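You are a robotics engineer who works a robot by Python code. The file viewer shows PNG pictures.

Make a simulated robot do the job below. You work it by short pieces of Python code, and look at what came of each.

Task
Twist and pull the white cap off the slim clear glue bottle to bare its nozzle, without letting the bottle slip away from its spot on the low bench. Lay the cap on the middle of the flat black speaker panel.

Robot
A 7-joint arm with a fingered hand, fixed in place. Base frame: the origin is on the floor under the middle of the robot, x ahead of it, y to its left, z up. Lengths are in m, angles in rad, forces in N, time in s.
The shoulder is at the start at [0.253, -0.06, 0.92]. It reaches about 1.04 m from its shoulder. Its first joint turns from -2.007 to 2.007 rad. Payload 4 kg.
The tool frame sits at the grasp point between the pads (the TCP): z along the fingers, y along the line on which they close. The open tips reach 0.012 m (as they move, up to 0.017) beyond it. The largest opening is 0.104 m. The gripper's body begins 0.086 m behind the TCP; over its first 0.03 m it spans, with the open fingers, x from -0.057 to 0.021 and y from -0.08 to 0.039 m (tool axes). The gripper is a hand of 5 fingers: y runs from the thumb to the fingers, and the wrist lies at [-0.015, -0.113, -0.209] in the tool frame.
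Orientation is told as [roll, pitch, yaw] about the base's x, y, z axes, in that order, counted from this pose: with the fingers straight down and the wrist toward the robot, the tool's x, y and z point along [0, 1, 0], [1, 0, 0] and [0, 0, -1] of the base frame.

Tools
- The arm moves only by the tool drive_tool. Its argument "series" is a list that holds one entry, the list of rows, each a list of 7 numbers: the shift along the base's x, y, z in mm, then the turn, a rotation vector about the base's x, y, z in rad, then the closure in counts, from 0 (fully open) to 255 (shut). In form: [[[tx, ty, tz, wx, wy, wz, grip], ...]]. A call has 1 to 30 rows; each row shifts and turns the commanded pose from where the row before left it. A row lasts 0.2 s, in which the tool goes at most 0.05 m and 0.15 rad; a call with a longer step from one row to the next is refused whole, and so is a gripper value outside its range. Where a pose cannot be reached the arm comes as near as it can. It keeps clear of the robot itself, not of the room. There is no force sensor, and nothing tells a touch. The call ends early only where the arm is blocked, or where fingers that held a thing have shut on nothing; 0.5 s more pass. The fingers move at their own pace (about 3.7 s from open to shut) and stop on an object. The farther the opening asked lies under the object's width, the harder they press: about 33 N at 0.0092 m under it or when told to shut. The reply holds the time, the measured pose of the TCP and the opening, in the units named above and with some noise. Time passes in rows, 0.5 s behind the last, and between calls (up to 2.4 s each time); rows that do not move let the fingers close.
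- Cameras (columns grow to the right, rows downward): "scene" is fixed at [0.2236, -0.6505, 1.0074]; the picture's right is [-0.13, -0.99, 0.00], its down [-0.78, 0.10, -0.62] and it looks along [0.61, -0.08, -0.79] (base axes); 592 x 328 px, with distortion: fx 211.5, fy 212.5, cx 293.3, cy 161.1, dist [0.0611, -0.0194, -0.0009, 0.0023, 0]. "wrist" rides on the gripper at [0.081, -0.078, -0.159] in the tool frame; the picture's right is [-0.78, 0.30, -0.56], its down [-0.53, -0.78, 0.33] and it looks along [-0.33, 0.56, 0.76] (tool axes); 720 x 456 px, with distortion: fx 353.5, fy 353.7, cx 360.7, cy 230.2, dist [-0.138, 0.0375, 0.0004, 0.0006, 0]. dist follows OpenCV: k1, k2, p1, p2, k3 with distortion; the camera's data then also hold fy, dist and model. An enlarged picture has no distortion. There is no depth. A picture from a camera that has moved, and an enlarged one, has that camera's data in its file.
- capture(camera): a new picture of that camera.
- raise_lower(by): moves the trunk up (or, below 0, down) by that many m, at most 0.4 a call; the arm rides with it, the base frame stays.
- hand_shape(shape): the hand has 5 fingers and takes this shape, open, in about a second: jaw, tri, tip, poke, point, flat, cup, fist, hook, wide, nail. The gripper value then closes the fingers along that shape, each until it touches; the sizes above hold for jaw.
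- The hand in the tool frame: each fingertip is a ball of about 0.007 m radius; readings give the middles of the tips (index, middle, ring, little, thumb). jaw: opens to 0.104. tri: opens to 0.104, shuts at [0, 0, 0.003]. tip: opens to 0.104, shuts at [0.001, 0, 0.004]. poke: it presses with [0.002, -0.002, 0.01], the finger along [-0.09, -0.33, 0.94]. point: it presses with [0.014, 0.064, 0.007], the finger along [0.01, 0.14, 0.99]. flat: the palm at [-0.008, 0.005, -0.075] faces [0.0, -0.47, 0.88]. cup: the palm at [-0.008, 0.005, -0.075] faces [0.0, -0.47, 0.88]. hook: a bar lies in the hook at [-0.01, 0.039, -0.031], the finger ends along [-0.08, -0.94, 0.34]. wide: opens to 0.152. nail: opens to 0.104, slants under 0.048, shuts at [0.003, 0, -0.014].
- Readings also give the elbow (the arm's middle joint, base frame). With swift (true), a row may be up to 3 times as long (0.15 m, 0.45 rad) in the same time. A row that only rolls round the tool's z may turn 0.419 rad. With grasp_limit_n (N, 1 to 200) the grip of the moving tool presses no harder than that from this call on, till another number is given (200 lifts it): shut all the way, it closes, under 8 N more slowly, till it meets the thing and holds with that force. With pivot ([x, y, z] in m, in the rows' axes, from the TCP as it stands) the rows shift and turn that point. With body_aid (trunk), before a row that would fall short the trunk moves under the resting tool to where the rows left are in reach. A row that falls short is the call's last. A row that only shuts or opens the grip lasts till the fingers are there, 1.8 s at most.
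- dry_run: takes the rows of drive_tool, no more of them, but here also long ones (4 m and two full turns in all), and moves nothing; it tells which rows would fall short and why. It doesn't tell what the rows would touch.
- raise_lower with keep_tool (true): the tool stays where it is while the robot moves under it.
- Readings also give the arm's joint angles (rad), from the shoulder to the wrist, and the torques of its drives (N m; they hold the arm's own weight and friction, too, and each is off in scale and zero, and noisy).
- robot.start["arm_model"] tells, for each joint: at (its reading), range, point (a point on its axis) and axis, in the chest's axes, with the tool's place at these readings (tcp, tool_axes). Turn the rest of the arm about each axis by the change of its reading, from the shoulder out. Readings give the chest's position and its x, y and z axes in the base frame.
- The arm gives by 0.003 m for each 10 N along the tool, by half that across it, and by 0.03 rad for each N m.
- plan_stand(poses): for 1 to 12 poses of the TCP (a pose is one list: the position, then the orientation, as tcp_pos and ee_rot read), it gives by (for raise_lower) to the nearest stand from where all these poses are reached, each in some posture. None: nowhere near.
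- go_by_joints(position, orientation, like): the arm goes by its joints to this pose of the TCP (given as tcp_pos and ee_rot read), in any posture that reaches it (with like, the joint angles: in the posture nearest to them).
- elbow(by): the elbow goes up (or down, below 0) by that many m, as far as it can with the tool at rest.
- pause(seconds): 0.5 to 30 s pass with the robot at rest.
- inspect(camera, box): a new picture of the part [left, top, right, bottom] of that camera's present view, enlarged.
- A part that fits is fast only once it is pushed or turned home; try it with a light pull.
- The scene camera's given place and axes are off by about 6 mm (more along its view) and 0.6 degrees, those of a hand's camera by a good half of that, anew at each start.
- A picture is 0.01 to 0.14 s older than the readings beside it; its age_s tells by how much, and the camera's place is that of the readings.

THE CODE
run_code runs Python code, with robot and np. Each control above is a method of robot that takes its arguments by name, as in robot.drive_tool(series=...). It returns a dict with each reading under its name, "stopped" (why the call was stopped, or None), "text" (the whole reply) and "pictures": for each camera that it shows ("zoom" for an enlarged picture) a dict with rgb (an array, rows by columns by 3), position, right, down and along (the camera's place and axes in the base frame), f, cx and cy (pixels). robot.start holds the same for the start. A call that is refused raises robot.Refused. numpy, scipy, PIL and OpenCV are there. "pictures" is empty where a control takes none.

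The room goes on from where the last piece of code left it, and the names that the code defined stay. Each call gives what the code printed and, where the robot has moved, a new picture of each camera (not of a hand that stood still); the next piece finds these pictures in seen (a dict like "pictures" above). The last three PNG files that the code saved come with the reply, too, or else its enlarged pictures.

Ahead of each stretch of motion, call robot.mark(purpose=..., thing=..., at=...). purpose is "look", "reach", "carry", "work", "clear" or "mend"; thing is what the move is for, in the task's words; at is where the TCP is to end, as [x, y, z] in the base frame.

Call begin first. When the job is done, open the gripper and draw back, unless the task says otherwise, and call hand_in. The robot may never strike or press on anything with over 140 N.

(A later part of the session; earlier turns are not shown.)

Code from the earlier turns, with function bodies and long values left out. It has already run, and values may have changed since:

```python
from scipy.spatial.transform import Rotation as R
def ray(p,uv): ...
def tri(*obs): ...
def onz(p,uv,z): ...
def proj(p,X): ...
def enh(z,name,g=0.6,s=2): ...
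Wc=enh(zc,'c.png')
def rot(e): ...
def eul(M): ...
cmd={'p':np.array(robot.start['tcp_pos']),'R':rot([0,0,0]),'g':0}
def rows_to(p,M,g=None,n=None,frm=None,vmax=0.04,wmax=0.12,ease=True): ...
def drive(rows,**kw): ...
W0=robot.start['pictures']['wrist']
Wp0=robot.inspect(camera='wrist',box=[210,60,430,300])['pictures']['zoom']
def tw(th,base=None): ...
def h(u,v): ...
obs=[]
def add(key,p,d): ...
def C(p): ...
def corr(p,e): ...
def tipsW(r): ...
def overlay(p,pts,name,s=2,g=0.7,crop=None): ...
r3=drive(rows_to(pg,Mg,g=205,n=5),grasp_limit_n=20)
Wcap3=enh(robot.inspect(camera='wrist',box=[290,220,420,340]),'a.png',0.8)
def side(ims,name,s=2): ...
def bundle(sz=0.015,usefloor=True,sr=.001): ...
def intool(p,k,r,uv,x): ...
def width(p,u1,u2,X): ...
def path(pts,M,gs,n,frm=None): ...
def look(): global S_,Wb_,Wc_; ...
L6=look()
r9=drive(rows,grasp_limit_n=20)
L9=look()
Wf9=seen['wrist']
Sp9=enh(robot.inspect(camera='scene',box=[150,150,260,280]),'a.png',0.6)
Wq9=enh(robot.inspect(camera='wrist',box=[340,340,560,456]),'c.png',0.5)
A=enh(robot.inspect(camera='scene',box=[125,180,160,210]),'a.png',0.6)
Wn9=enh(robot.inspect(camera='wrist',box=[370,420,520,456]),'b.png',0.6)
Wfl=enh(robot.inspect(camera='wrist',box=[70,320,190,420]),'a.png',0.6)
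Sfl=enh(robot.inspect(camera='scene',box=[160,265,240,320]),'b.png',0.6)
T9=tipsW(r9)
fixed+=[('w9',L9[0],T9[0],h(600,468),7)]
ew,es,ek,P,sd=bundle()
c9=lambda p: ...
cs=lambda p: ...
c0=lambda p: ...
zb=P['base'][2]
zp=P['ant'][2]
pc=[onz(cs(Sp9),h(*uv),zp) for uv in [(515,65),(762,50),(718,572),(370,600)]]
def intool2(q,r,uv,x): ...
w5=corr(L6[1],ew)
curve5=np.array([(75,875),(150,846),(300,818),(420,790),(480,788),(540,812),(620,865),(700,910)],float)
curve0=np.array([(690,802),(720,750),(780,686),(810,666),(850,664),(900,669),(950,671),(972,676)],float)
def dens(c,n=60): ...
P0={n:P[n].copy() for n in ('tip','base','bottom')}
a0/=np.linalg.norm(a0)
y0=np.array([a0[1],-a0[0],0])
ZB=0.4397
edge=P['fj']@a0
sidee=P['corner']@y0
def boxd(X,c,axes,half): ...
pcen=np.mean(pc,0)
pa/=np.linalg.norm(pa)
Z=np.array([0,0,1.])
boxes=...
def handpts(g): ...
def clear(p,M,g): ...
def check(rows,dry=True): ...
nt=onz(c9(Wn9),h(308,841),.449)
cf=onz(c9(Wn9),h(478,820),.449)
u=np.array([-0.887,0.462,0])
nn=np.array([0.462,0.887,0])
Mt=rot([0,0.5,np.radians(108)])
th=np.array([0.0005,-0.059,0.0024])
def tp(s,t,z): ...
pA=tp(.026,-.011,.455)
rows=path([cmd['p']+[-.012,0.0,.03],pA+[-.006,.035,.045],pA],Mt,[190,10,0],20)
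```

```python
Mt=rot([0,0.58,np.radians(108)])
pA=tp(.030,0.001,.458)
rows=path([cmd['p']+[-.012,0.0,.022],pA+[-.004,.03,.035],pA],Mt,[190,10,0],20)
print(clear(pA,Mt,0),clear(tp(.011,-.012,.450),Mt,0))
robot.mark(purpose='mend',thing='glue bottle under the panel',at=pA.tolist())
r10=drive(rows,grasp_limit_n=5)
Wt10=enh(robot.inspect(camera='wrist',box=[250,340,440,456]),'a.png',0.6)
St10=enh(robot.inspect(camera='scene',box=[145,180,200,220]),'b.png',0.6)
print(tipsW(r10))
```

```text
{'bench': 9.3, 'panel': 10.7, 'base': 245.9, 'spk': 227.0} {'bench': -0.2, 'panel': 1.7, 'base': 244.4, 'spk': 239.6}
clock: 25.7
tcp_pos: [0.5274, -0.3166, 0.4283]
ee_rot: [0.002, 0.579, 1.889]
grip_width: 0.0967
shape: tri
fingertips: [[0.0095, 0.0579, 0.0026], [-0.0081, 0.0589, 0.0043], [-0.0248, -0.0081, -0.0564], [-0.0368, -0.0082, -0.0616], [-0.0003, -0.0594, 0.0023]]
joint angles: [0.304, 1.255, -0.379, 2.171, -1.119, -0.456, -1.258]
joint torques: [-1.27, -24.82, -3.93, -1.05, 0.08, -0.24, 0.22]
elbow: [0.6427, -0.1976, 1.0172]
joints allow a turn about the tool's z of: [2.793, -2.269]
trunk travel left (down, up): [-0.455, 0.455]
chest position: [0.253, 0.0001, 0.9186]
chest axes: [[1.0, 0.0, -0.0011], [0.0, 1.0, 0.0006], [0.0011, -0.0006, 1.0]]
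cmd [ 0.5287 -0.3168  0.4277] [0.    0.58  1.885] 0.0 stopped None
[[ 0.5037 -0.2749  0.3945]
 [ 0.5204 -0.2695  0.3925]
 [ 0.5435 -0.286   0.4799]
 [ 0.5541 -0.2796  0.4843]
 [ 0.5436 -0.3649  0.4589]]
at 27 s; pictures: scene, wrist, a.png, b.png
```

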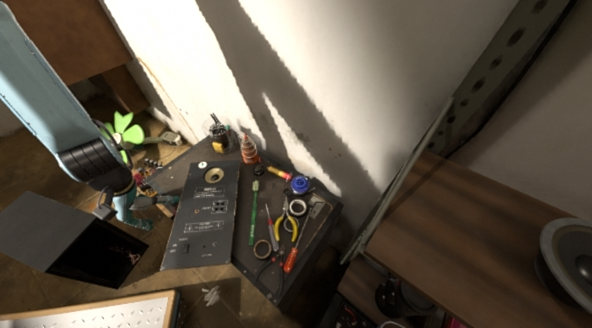

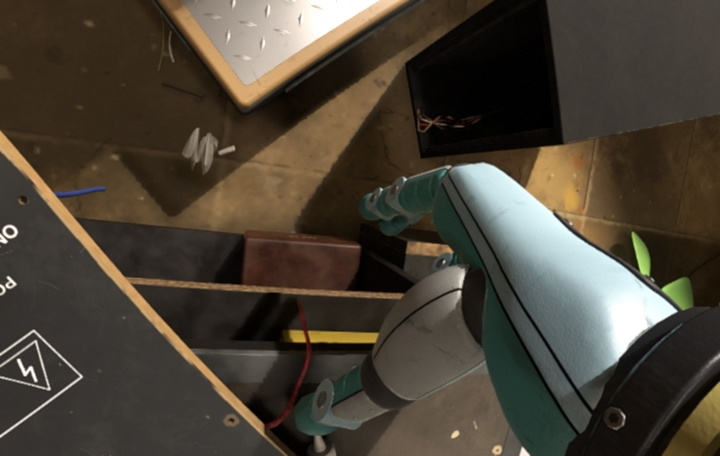

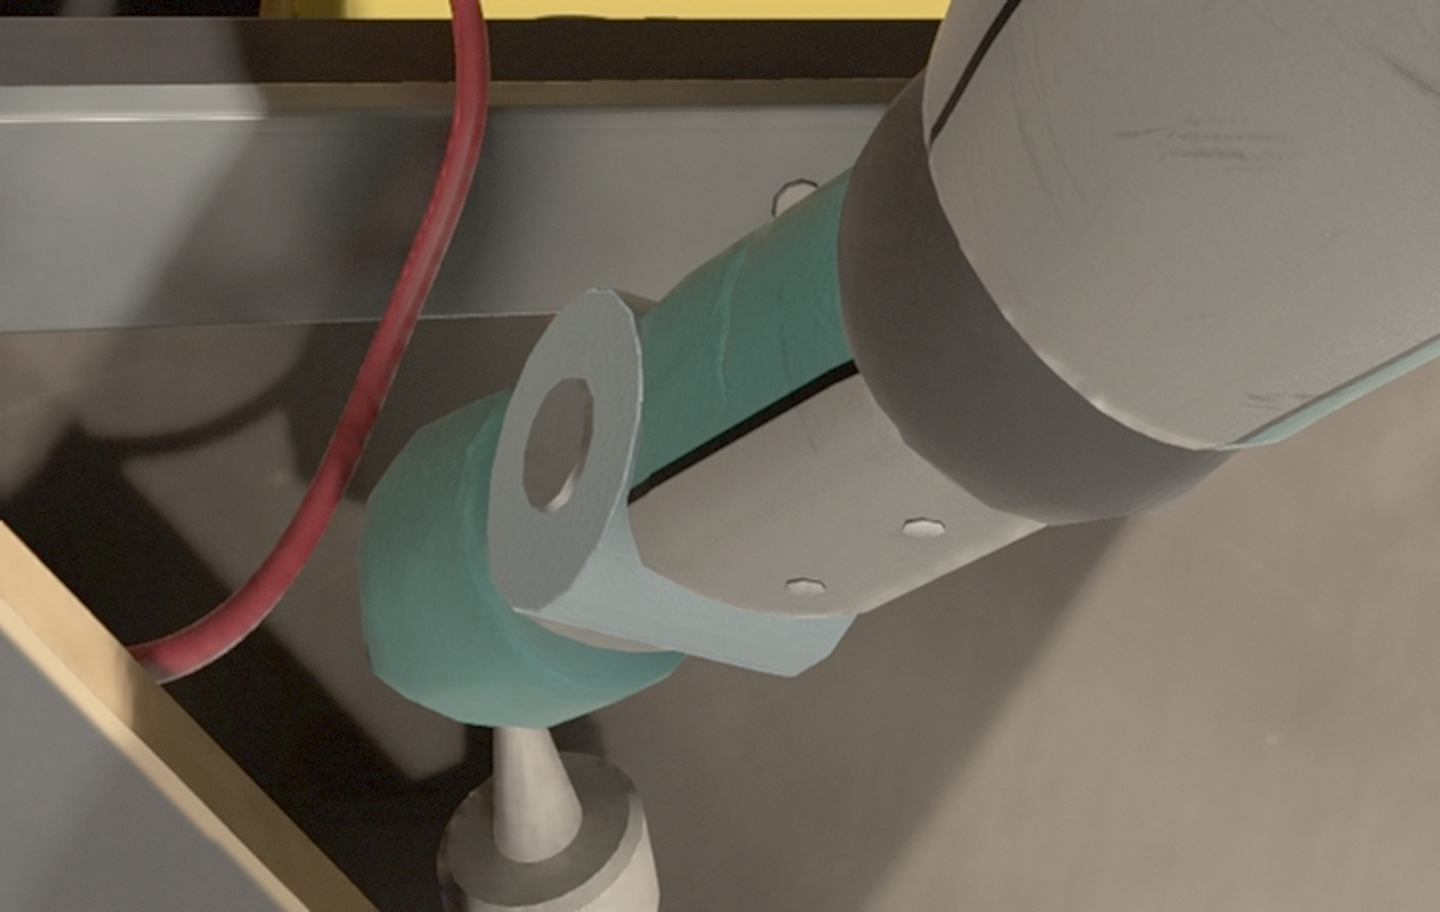

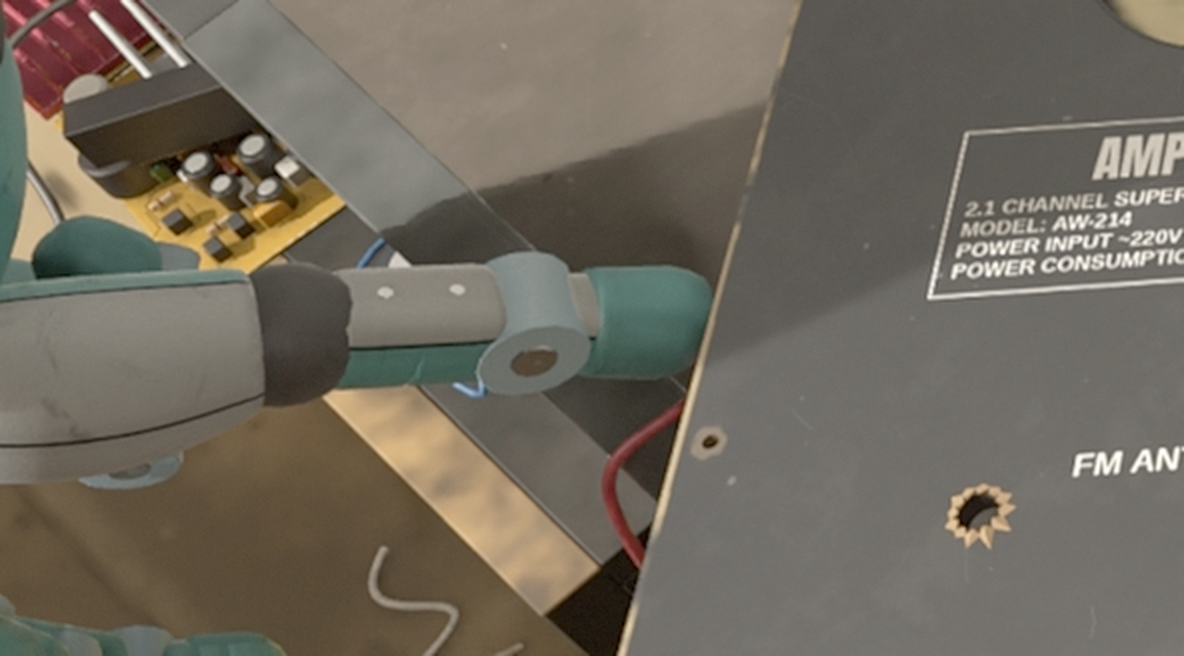

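```python
Wf10=seen['wrist'];cw=lambda p:corr(p,ew)
print('collar face',tri((cw(Wt10),h(538,832)),(c9(Wn9),h(478,820))),cf)
print('pin',tri((cw(Wt10),h(558,443)),(cs(St10),h(534,363))),'model',r10['tcp_pos']+rot(r10['ee_rot'])@np.array([.01,-.0545,-.018]))
print('thumb tip',tri((cw(Wt10),h(520,565)),(cs(St10),h(662,322))))
print('rivet2',proj(cw(Wt10),P['rivet2'])*2,'nt',proj(cw(Wt10),nt)*2)
for uv in [(468,20),(470,110),(425,255),(370,395),(320,510),(260,600),(200,648),(150,665)]:
    b=min((tri((cw(Wt10),h(*uv)),(c0(Wc),h(*v))) for v in dens(curve0)),key=lambda s:s[1][0]);print(uv,b)
print('panel edge',onz(cw(Wt10),h(130,745),.475),onz(cw(Wt10),h(300,912),.475),[onz(cw(Wt10),h(380,910),z) for z in (.469,.467)])
Wfl10=enh(robot.inspect(camera='wrist',box=[150,70,310,190]),'a.png',0.6)
Wbl=enh(robot.inspect(camera='wrist',box=[0,120,200,300]),'b.png',0.6)
```

```text
collar face (array([ 0.5702, -0.3803,  0.4477]), [0.0005, 0.0005]) [ 0.57   -0.3798  0.449 ]
pin (array([ 0.5298, -0.3538,  0.4746]), [0.0005, 0.0005]) model [ 0.5291 -0.3537  0.4732]
thumb tip (array([ 0.5449, -0.3648,  0.4587]), [0.0001, 0.0001])
rivet2 [[803.8765 224.4764]] nt [[516.7084 696.2215]]
(468, 20) (array([ 0.5263, -0.3492,  0.4316]), [0.0002, 0.0002])
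(470, 110) (array([ 0.5275, -0.3519,  0.4405]), [0.0, 0.0])
(425, 255) (array([ 0.5302, -0.3589,  0.4465]), [0.0002, 0.0002])
(370, 395) (array([ 0.5331, -0.3664,  0.4503]), [0.0003, 0.0003])
(320, 510) (array([ 0.5348, -0.3724,  0.4543]), [0.0, 0.0])
(260, 600) (array([ 0.533 , -0.3763,  0.4602]), [0.0001, 0.0001])
(200, 648) (array([ 0.5299, -0.3787,  0.4649]), [0.0, 0.0])
(150, 665) (array([ 0.5257, -0.3792,  0.4696]), [0.0, 0.0])
panel edge [ 0.5252 -0.3804  0.475 ] [ 0.5405 -0.3809  0.475 ] [array([ 0.5487, -0.3808,  0.469 ]), array([ 0.5503, -0.3817,  0.467 ])]
at 30 s; pictures: a.png, b.png
```

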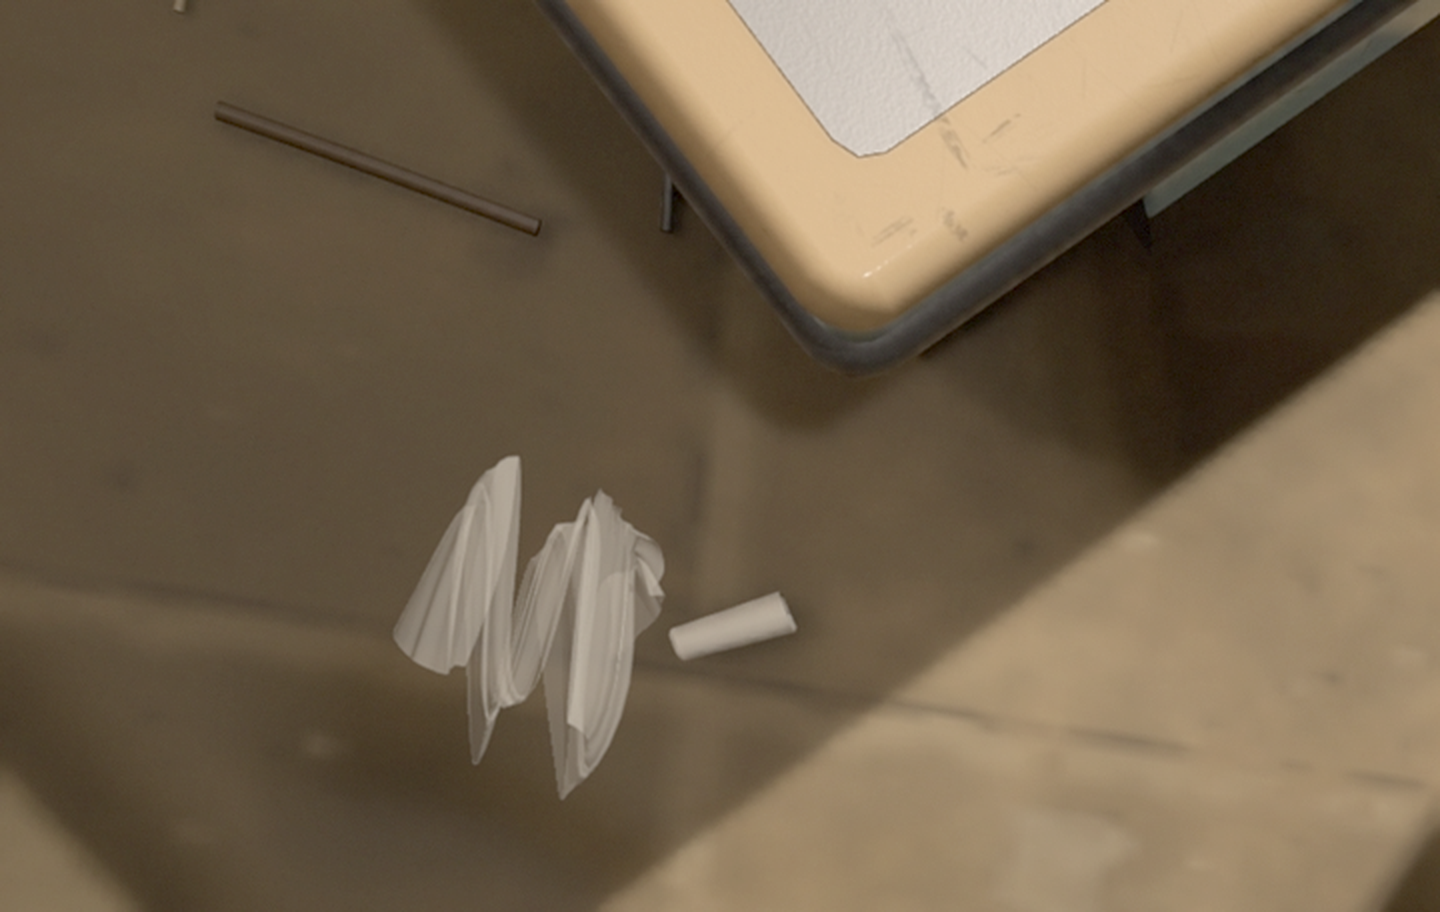

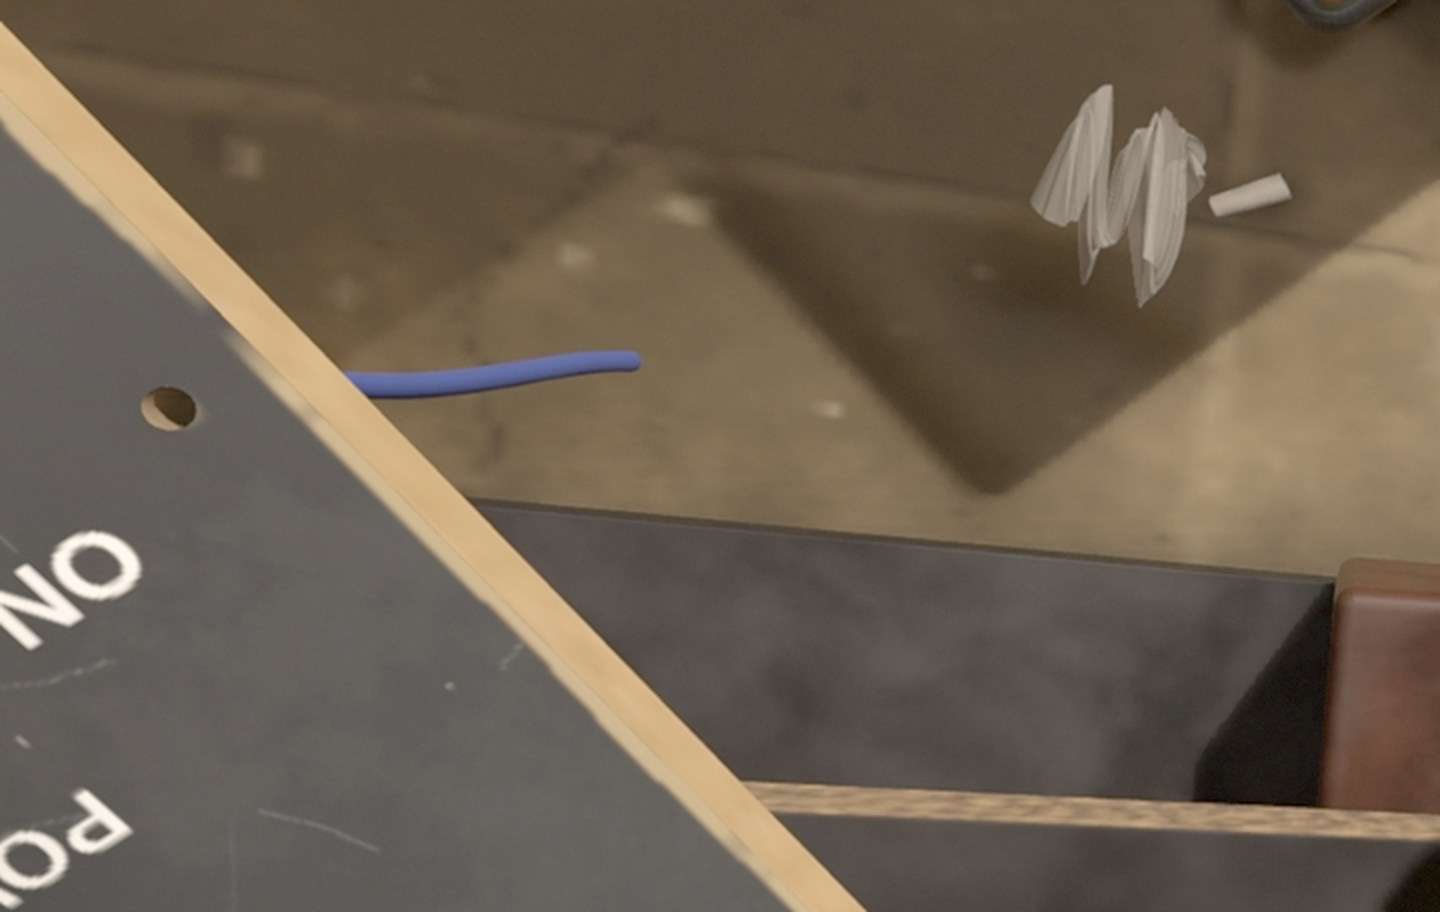

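```python
tv=np.array([0.5447,-0.3648,0.4587])
way=[(0.5460,-0.369,0.4562),(0.5475,-0.374,0.4535),(0.5488,-0.379,0.4513),(0.5512,-0.3825,0.4503),(0.5548,-0.3835,0.4502),(0.5572,-0.3828,0.4502),(0.5595,-0.381,0.4502)]
rows=[];pv=tv
for w in way: rows.append([*((np.array(w)-pv)*1000),0,0,0,0]);pv=np.array(w)
rows+=[[*(nn*d),0,0,0,0] for d in (3,4,4,4,4,4,4,3,2,1)]
robot.mark(purpose='mend',thing='glue bottle: roll it out from under the panel',at=(cmd['p']+np.sum(rows,0)[:3]/1000).tolist())
r11=drive(rows)
Wt11=enh(robot.inspect(camera='wrist',box=[250,340,440,456]),'a.png',0.6)
St11=enh(robot.inspect(camera='scene',box=[140,150,215,210]),'b.png',0.6)
print(tipsW(r11))
```

```text
clock: 34.7
tcp_pos: [0.5565, -0.3032, 0.4193]
ee_rot: [0.002, 0.579, 1.887]
grip_width: 0.0962
shape: tri
fingertips: [[0.009, 0.0586, 0.0026], [-0.0081, 0.0589, 0.0043], [-0.0248, -0.0081, -0.0564], [-0.0368, -0.0082, -0.0616], [0.0, -0.0601, 0.0009]]
joint angles: [0.29, 1.253, -0.323, 2.117, -1.157, -0.391, -1.168]
joint torques: [-0.63, -24.77, -3.7, -2.01, -0.25, -0.19, 0.38]
elbow: [0.6472, -0.1887, 1.0149]
joints allow a turn about the tool's z of: [2.793, -0.175]
trunk travel left (down, up): [-0.455, 0.455]
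chest position: [0.253, 0.0001, 0.9186]
chest axes: [[1.0, 0.0, -0.0011], [0.0, 1.0, 0.0006], [0.0011, -0.0006, 1.0]]
cmd [ 0.5587 -0.3037  0.4192] [0.    0.58  1.885] 0.0 stopped None
[[ 0.5331 -0.2607  0.3851]
 [ 0.5496 -0.2561  0.3835]
 [ 0.5727 -0.2726  0.4709]
 [ 0.5833 -0.2662  0.4753]
 [ 0.5723 -0.3515  0.4514]]
at 36 s; pictures: scene, wrist, a.png, b.png
```

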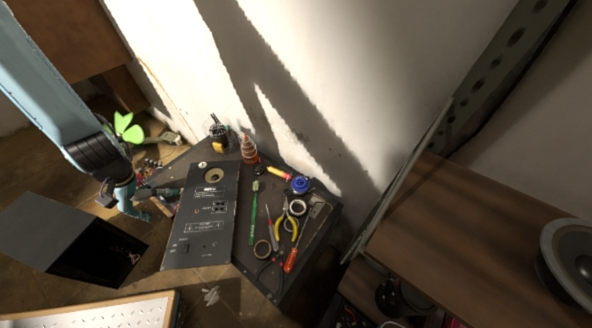

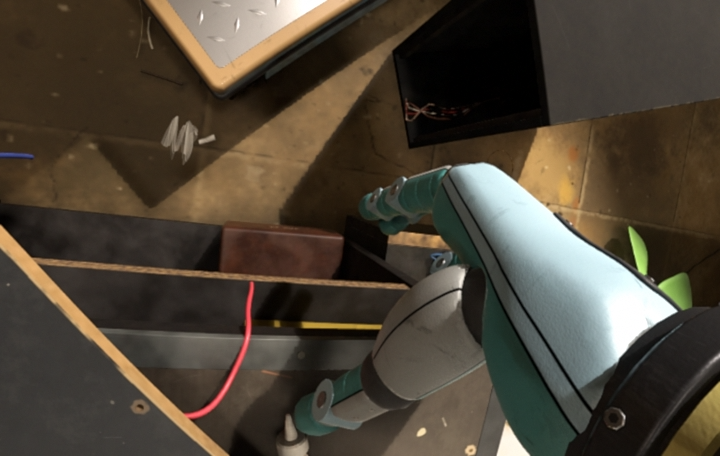

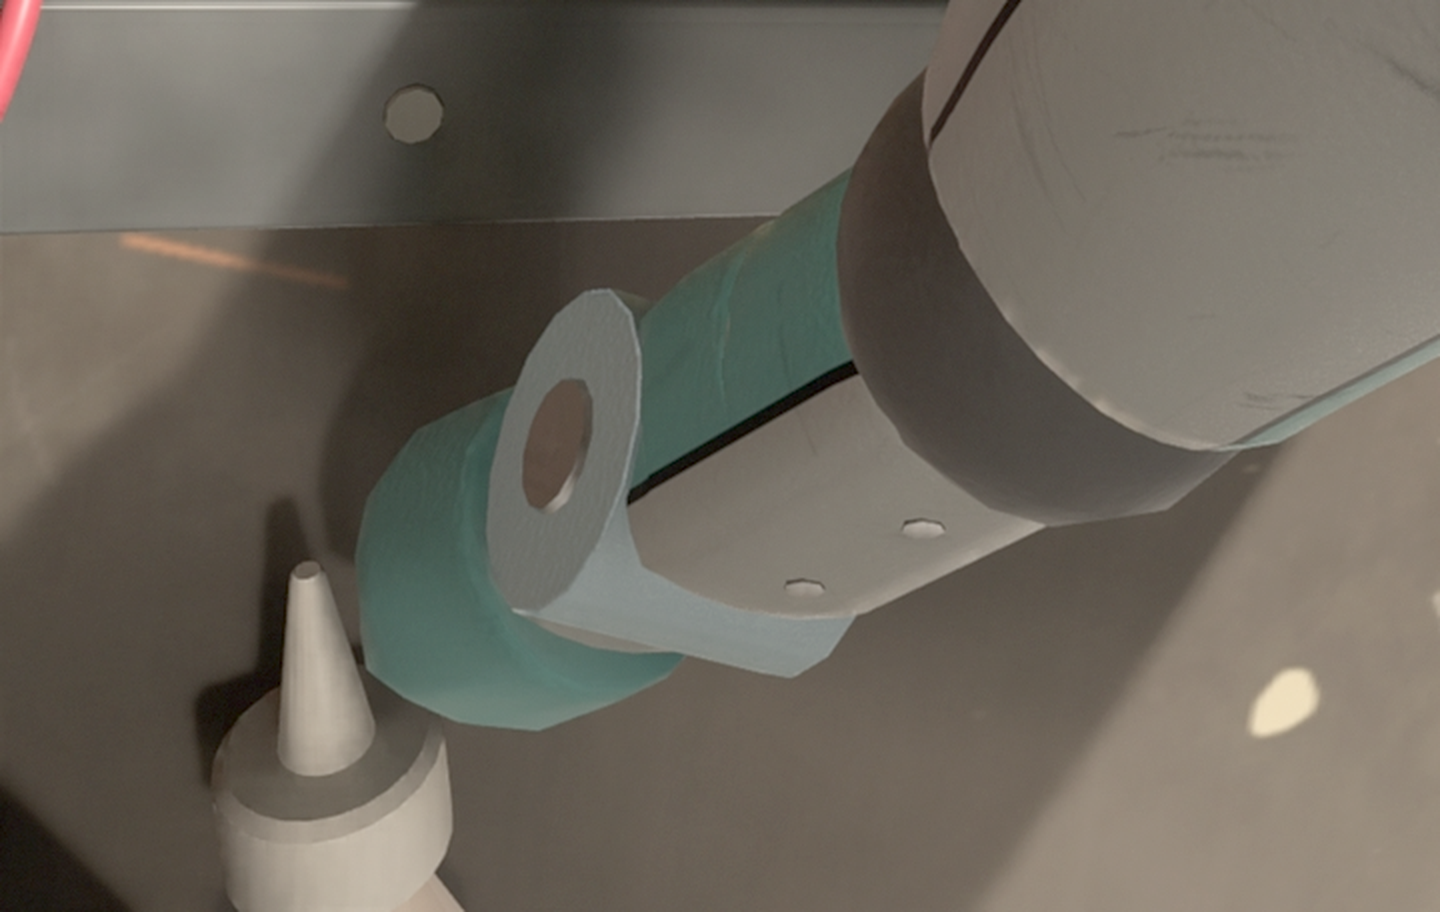

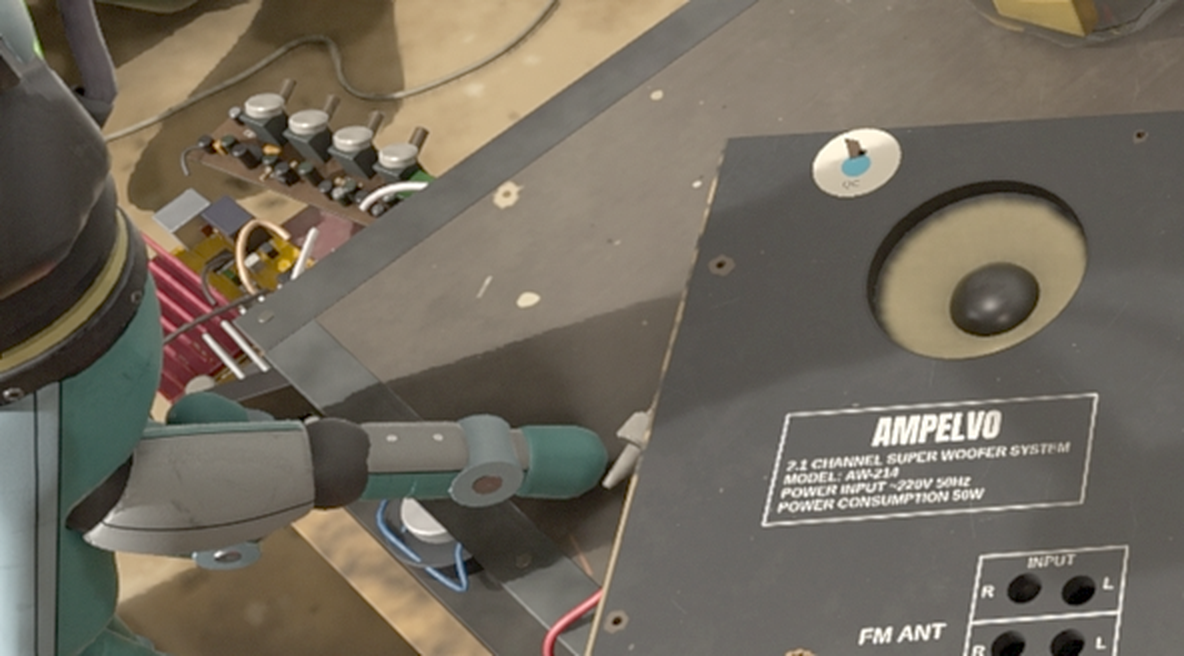

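```python
Wt11b=enh(robot.inspect(camera='wrist',box=[250,400,350,456]),'a.png',0.6)
print(tri((cw(Wt11),h(307,570)),(cs(St11),h(608,484))))
nt=onz(cw(Wt11),h(307,570),.4485);cf=onz(cw(Wt11),h(327,748),.4485);print(nt,cf,(nt-cf)/np.linalg.norm(nt-cf),np.linalg.norm(nt-cf))
print('rivet',onz(cw(Wt11),h(414,114),P['rivet2'][2]),P['rivet2'])
print('panel screw',onz(cs(St11),h(721,265),.475),P['sTL'])
```

```text
(array([ 0.567 , -0.3626,  0.4491]), [0.0006, 0.0006])
[ 0.5667 -0.3627  0.4485] [ 0.5773 -0.3695  0.4485] [-0.8407  0.5415  0.    ] 0.012576957030112043
rivet [ 0.5517 -0.3411  0.4406] [ 0.5522 -0.3401  0.4406]
panel screw [ 0.6173 -0.3932  0.475 ] [ 0.6176 -0.3931  0.4749]
at 38 s; pictures: a.png
```

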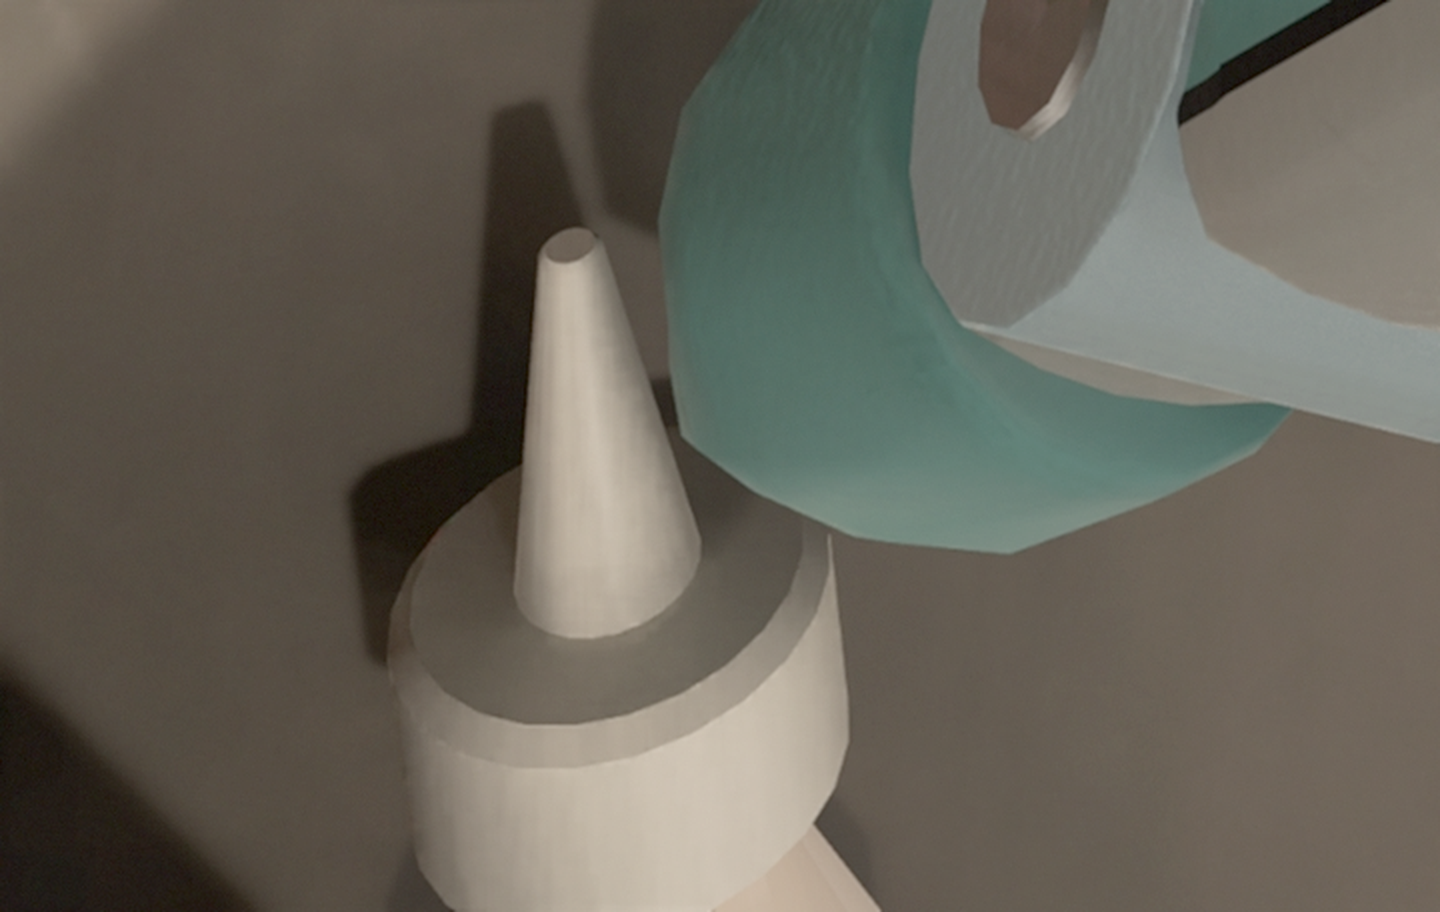

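```python
cf=np.array([0.5775,-0.369,0.4485]);u=np.array([-0.85,0.527,0]);nn=np.array([0.527,0.85,0])
thumb_now=np.array([0.5729,-0.3515,0.4512]);th=np.array([0,-0.0595,0.002])
off=cmd['p']+cmd['R']@th-thumb_now
def trows(way):
    rows=[];p,M=cmd['p'].copy(),cmd['R'].copy()
    for s,t,z,tl,yw in way:
        X=cf+u*s+nn*t;X[2]=z;M2=rot([0,tl,np.radians(yw)]);p2=X+off-M2@th
        rows.append([*((p2-p)*1000),*R.from_matrix(M2@M.T).as_rotvec(),0]);p,M=p2,M2
    return rows
way=[(.018,.011,.4512,.58,108),(.024,.003,.4512,.58,108),(.023,-.008,.451,.58,108),(.015,-.016,.4505,.58,108),(.006,-.0175,.450,.58,108),(-.001,-.017,.450,.58,108),(-.0045,-.0165,.450,.58,108),
 (-.005,-.014,.450,.58,108),(-.005,-.011,.450,.54,108),(-.005,-.008,.450,.47,108),(-.005,-.005,.450,.38,108),(-.005,-.002,.450,.28,108),(-.005,.001,.450,.18,108),(-.005,.004,.450,.09,108),(-.005,.007,.450,.02,108),(-.005,.009,.450,-.02,108)]
rows=trows(way);print(off)
robot.mark(purpose='mend',thing='glue bottle: roll it out from under the panel',at=(cmd['p']+np.sum(rows,0)[:3]/1000).tolist())
r12=drive(rows)
Wt12=enh(robot.inspect(camera='wrist',box=[250,340,440,456]),'a.png',0.6)
St12=enh(robot.inspect(camera='scene',box=[140,150,215,210]),'b.png',0.6)
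print(tipsW(r12))
```

```text
[ 0.0016 -0.0006 -0.0011]
clock: 42.4
tcp_pos: [0.5671, -0.3096, 0.4517]
ee_rot: [0.003, -0.021, 1.887]
grip_width: 0.0963
shape: tri
fingertips: [[0.009, 0.0586, 0.0026], [-0.0081, 0.0589, 0.0043], [-0.0252, -0.0066, -0.0549], [-0.0368, -0.0082, -0.0616], [0.0, -0.0601, 0.0009]]
joint angles: [0.429, 1.297, -0.422, 1.759, -2.236, -1.037, -0.267]
joint torques: [-1.02, -26.91, -3.6, -4.14, -0.27, -1.12, 0.37]
elbow: [0.6266, -0.2488, 0.999]
joints allow a turn about the tool's z of: [6.283, -3.142]
trunk travel left (down, up): [-0.455, 0.455]
chest position: [0.2531, -0.0001, 0.9182]
chest axes: [[1.0, 0.0, -0.0012], [0.0, 1.0, 0.0008], [0.0012, -0.0008, 1.0]]
cmd [ 0.5697 -0.308   0.4521] [ 0.    -0.02   1.885] 0.0 stopped None
[[ 0.5403 -0.2567  0.4504]
 [ 0.5564 -0.251   0.4486]
 [ 0.5936 -0.3091  0.5064]
 [ 0.6052 -0.3071  0.513 ]
 [ 0.5858 -0.3667  0.4495]]
at 44 s; pictures: scene, wrist, a.png, b.png
```

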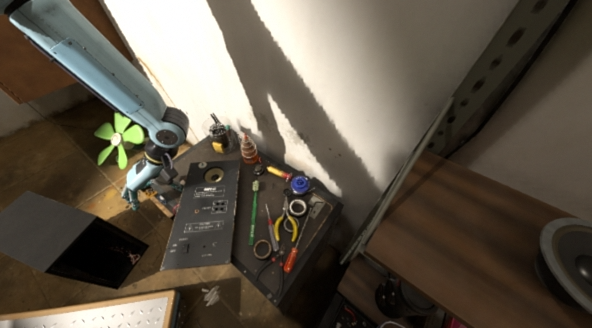

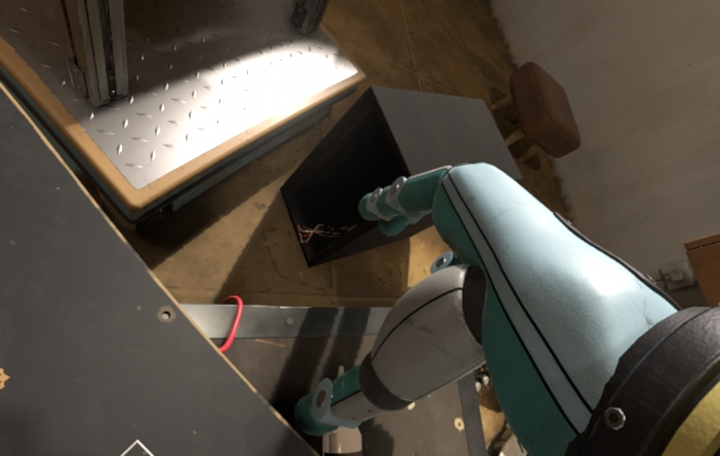

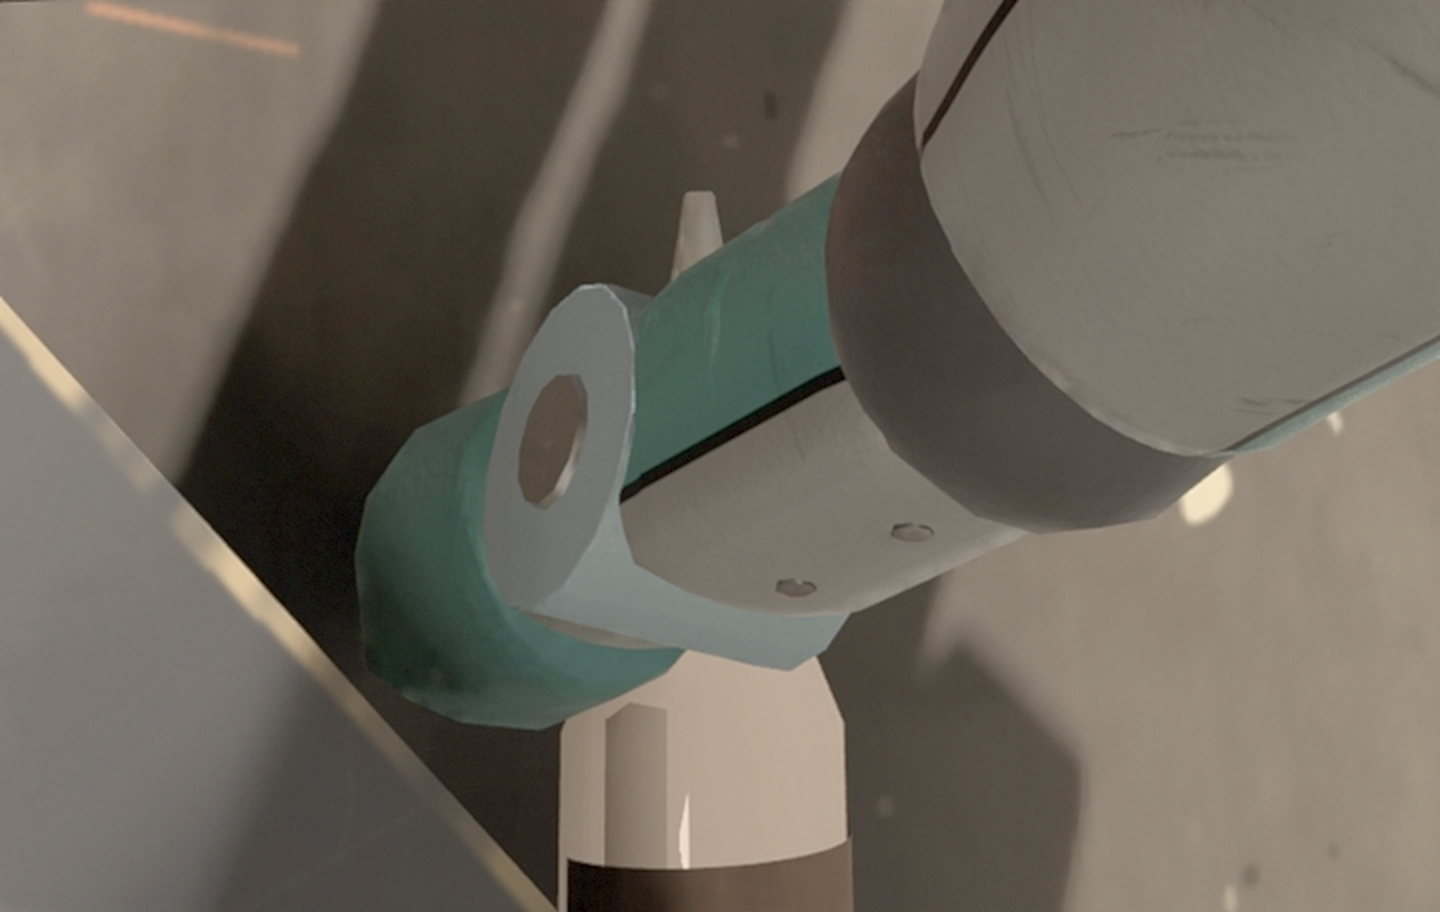

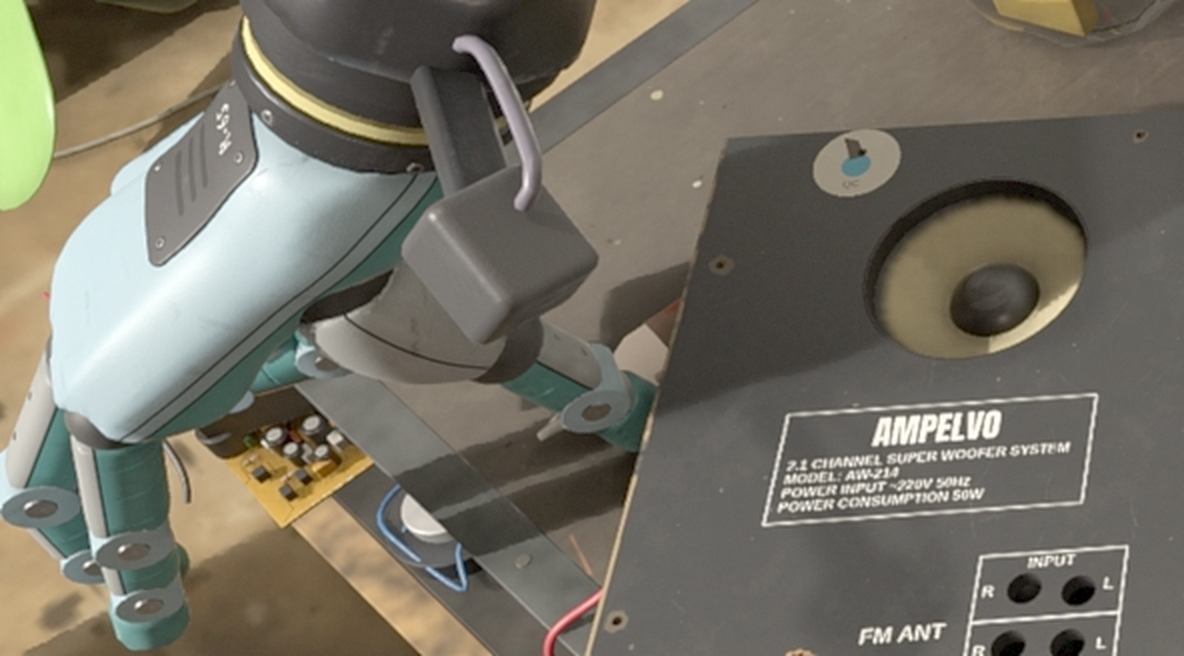

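```python
print(tri((cw(Wt12),h(699,193)),(cs(St12),h(539,438))))
nt=onz(cw(Wt12),h(699,193),.4488);b1=onz(cw(Wt12),h(702,728),.4488);b2=onz(cw(Wt12),h(706,905),.4488)
u=(nt-b2)/np.linalg.norm(nt-b2);nn=np.array([u[1],-u[0],0]);cf=nt-u*.0125
print(nt,b1,b2,u,np.linalg.norm(nt-b1))
d=P0['base']-a0*.0005-cf;print('to go along u,n',d@u,d@nn,'a0',a0)
tn=tipsW(r12)[4];print('thumb s,t',(tn-cf)@u,(tn-cf)@nn)
v=cw(Wt12)['position']-b2;print('cam angle',np.degrees(np.arctan2(v@nn,v[2])),'label edge',np.degrees(np.arcsin((568-705)/146)))
print('dia',width(cw(Wt12),(560,800),(848,800),b1))
```

```text
(array([ 0.5837, -0.3411,  0.4501]), [0.0007, 0.0007])
[ 0.5841 -0.3399  0.4488] [ 0.6048 -0.3646  0.4488] [ 0.6112 -0.3718  0.4488] [-0.6482  0.7615  0.    ] 0.03222325406481968
to go along u,n 0.058125705841884145 0.03354650475112032 a0 [-0.7088  0.7054  0.    ]
thumb s,t -0.00898620608468007 -0.016026198130613806
cam angle -31.180228654723656 label edge -69.77730312942576
dia 18.33007608387008
at 44 s; pictures: none, as the robot has not moved
```

```python
def thg(g): return np.array([0,-0.0595+0.000203*g,0.002+0.000006*g])
t0=cmd['p']+cmd['R']@thg(0)
rows=[];p,M=cmd['p'].copy(),cmd['R'].copy();N=16
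for i in range(1,N+1):
    t=i/N;s=.5*t+.5*(3*t*t-2*t**3);g=round(170*t)
    M2=rot([-0.08*s,-0.02-0.05*np.sin(np.pi*t)+0.02*t,np.radians(108-72*s)])
    X=t0+(nn*0.007-u*0.002)*min(1,t*2)+Z*0.0005*min(1,t*2);p2=X-M2@thg(g)
    rows.append([*((p2-p)*1000),*R.from_matrix(M2@M.T).as_rotvec(),g]);p,M=p2,M2
print(M[:,0]);check(rows)
```

```text
[-0.5859  0.8064 -0.0799]
[ 0.5737 -0.309   0.4527] 11 {'bench': -0.1, 'panel': 13.4, 'base': 318.2, 'spk': 226.0}
[ 0.5783 -0.3099  0.4532] 21 {'bench': 0.0, 'panel': 13.3, 'base': 323.0, 'spk': 227.6}
[ 0.5832 -0.3111  0.4536] 32 {'bench': 0.1, 'panel': 12.9, 'base': 328.3, 'spk': 230.1}
[ 0.5883 -0.3123  0.454 ] 42 {'bench': 0.2, 'panel': 12.6, 'base': 333.8, 'spk': 233.1}
[ 0.5935 -0.3141  0.4542] 53 {'bench': 0.3, 'panel': 12.3, 'base': 339.4, 'spk': 236.9}
[ 0.5985 -0.3163  0.4544] 64 {'bench': 0.4, 'panel': 12.0, 'base': 344.9, 'spk': 240.0}
[ 0.6033 -0.3187  0.4545] 74 {'bench': 0.5, 'panel': 11.8, 'base': 347.0, 'spk': 243.5}
[ 0.6076 -0.3215  0.4544] 85 {'bench': 0.6, 'panel': 11.7, 'base': 347.5, 'spk': 248.2}
[ 0.6105 -0.325   0.4543] 96 {'bench': 0.7, 'panel': 11.2, 'base': 347.6, 'spk': 253.7}
[ 0.6129 -0.3285  0.4541] 106 {'bench': 0.7, 'panel': 10.9, 'base': 347.6, 'spk': 259.1}
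[ 0.6146 -0.3321  0.4538] 117 {'bench': 0.7, 'panel': 10.7, 'base': 347.6, 'spk': 265.0}
[ 0.6157 -0.3356  0.4535] 128 {'bench': 0.8, 'panel': 10.6, 'base': 347.7, 'spk': 270.6}
[ 0.6163 -0.3388  0.4532] 138 {'bench': 0.8, 'panel': 10.6, 'base': 347.7, 'spk': 275.7}
[ 0.6162 -0.3418  0.4529] 149 {'bench': 0.9, 'panel': 10.6, 'base': 347.7, 'spk': 280.4}
[ 0.6158 -0.3444  0.4527] 159 {'bench': 0.9, 'panel': 10.6, 'base': 347.7, 'spk': 284.4}
[ 0.6148 -0.3466  0.4524] 170 {'bench': 0.3, 'panel': 9.6, 'base': 347.7, 'spk': 287.9}
every row is in reach
fingertips at the last pose, as now bent (base frame): [[0.656, -0.305, 0.449], [0.666, -0.319, 0.449], [0.62, -0.368, 0.509], [0.626, -0.378, 0.517], [0.565, -0.382, 0.451]]
at 46 s; pictures: scene, wrist
```

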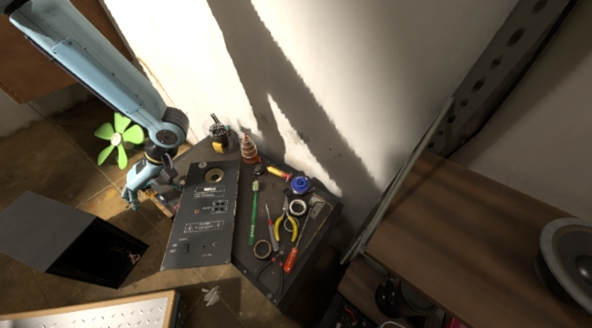

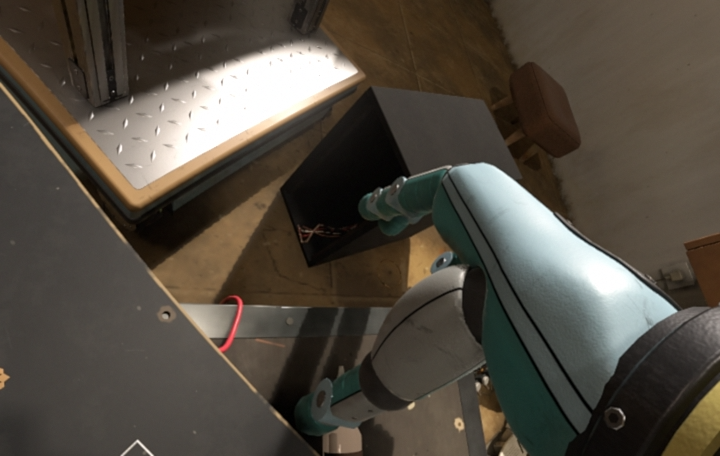

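```python
robot.mark(purpose='mend',thing='glue bottle: take it by the neck',at=p.tolist())
r13=drive(rows,grasp_limit_n=10)
Wc13=enh(robot.inspect(camera='wrist',box=[280,230,520,420]),'a.png',0.6)
St13=enh(robot.inspect(camera='scene',box=[140,150,215,210]),'b.png',0.6)
print(tipsW(r13))
```

```text
clock: 50.6
tcp_pos: [0.6132, -0.3471, 0.4542]
ee_rot: [-0.078, 0.0, 0.625]
grip_width: 0.0335
shape: tri
fingertips: [[0.0079, 0.0242, 0.0043], [-0.0072, 0.0241, 0.004], [-0.0252, -0.0066, -0.0549], [-0.0358, -0.0083, -0.062], [-0.0006, -0.0253, 0.0029]]
joint angles: [0.693, 1.211, -0.251, 1.976, -1.333, -0.887, -0.096]
joint torques: [-1.71, -26.63, -2.86, -3.38, 0.17, -0.69, 0.39]
elbow: [0.5612, -0.328, 1.0331]
joints allow a turn about the tool's z of: [6.283, -4.538]
trunk travel left (down, up): [-0.455, 0.455]
chest position: [0.254, -0.001, 0.9179]
chest axes: [[1.0, 0.0, -0.001], [0.0, 1.0, 0.0009], [0.001, -0.0009, 1.0]]
cmd [ 0.6148 -0.3466  0.4524] [-0.08    0.      0.6283] 170.0 stopped None
[[ 0.6284 -0.3268  0.4493]
 [ 0.6371 -0.3391  0.4508]
 [ 0.62   -0.3679  0.5109]
 [ 0.6245 -0.377   0.5188]
 [ 0.5932 -0.3626  0.4514]]
at 51 s; pictures: scene, wrist, a.png, b.png
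```

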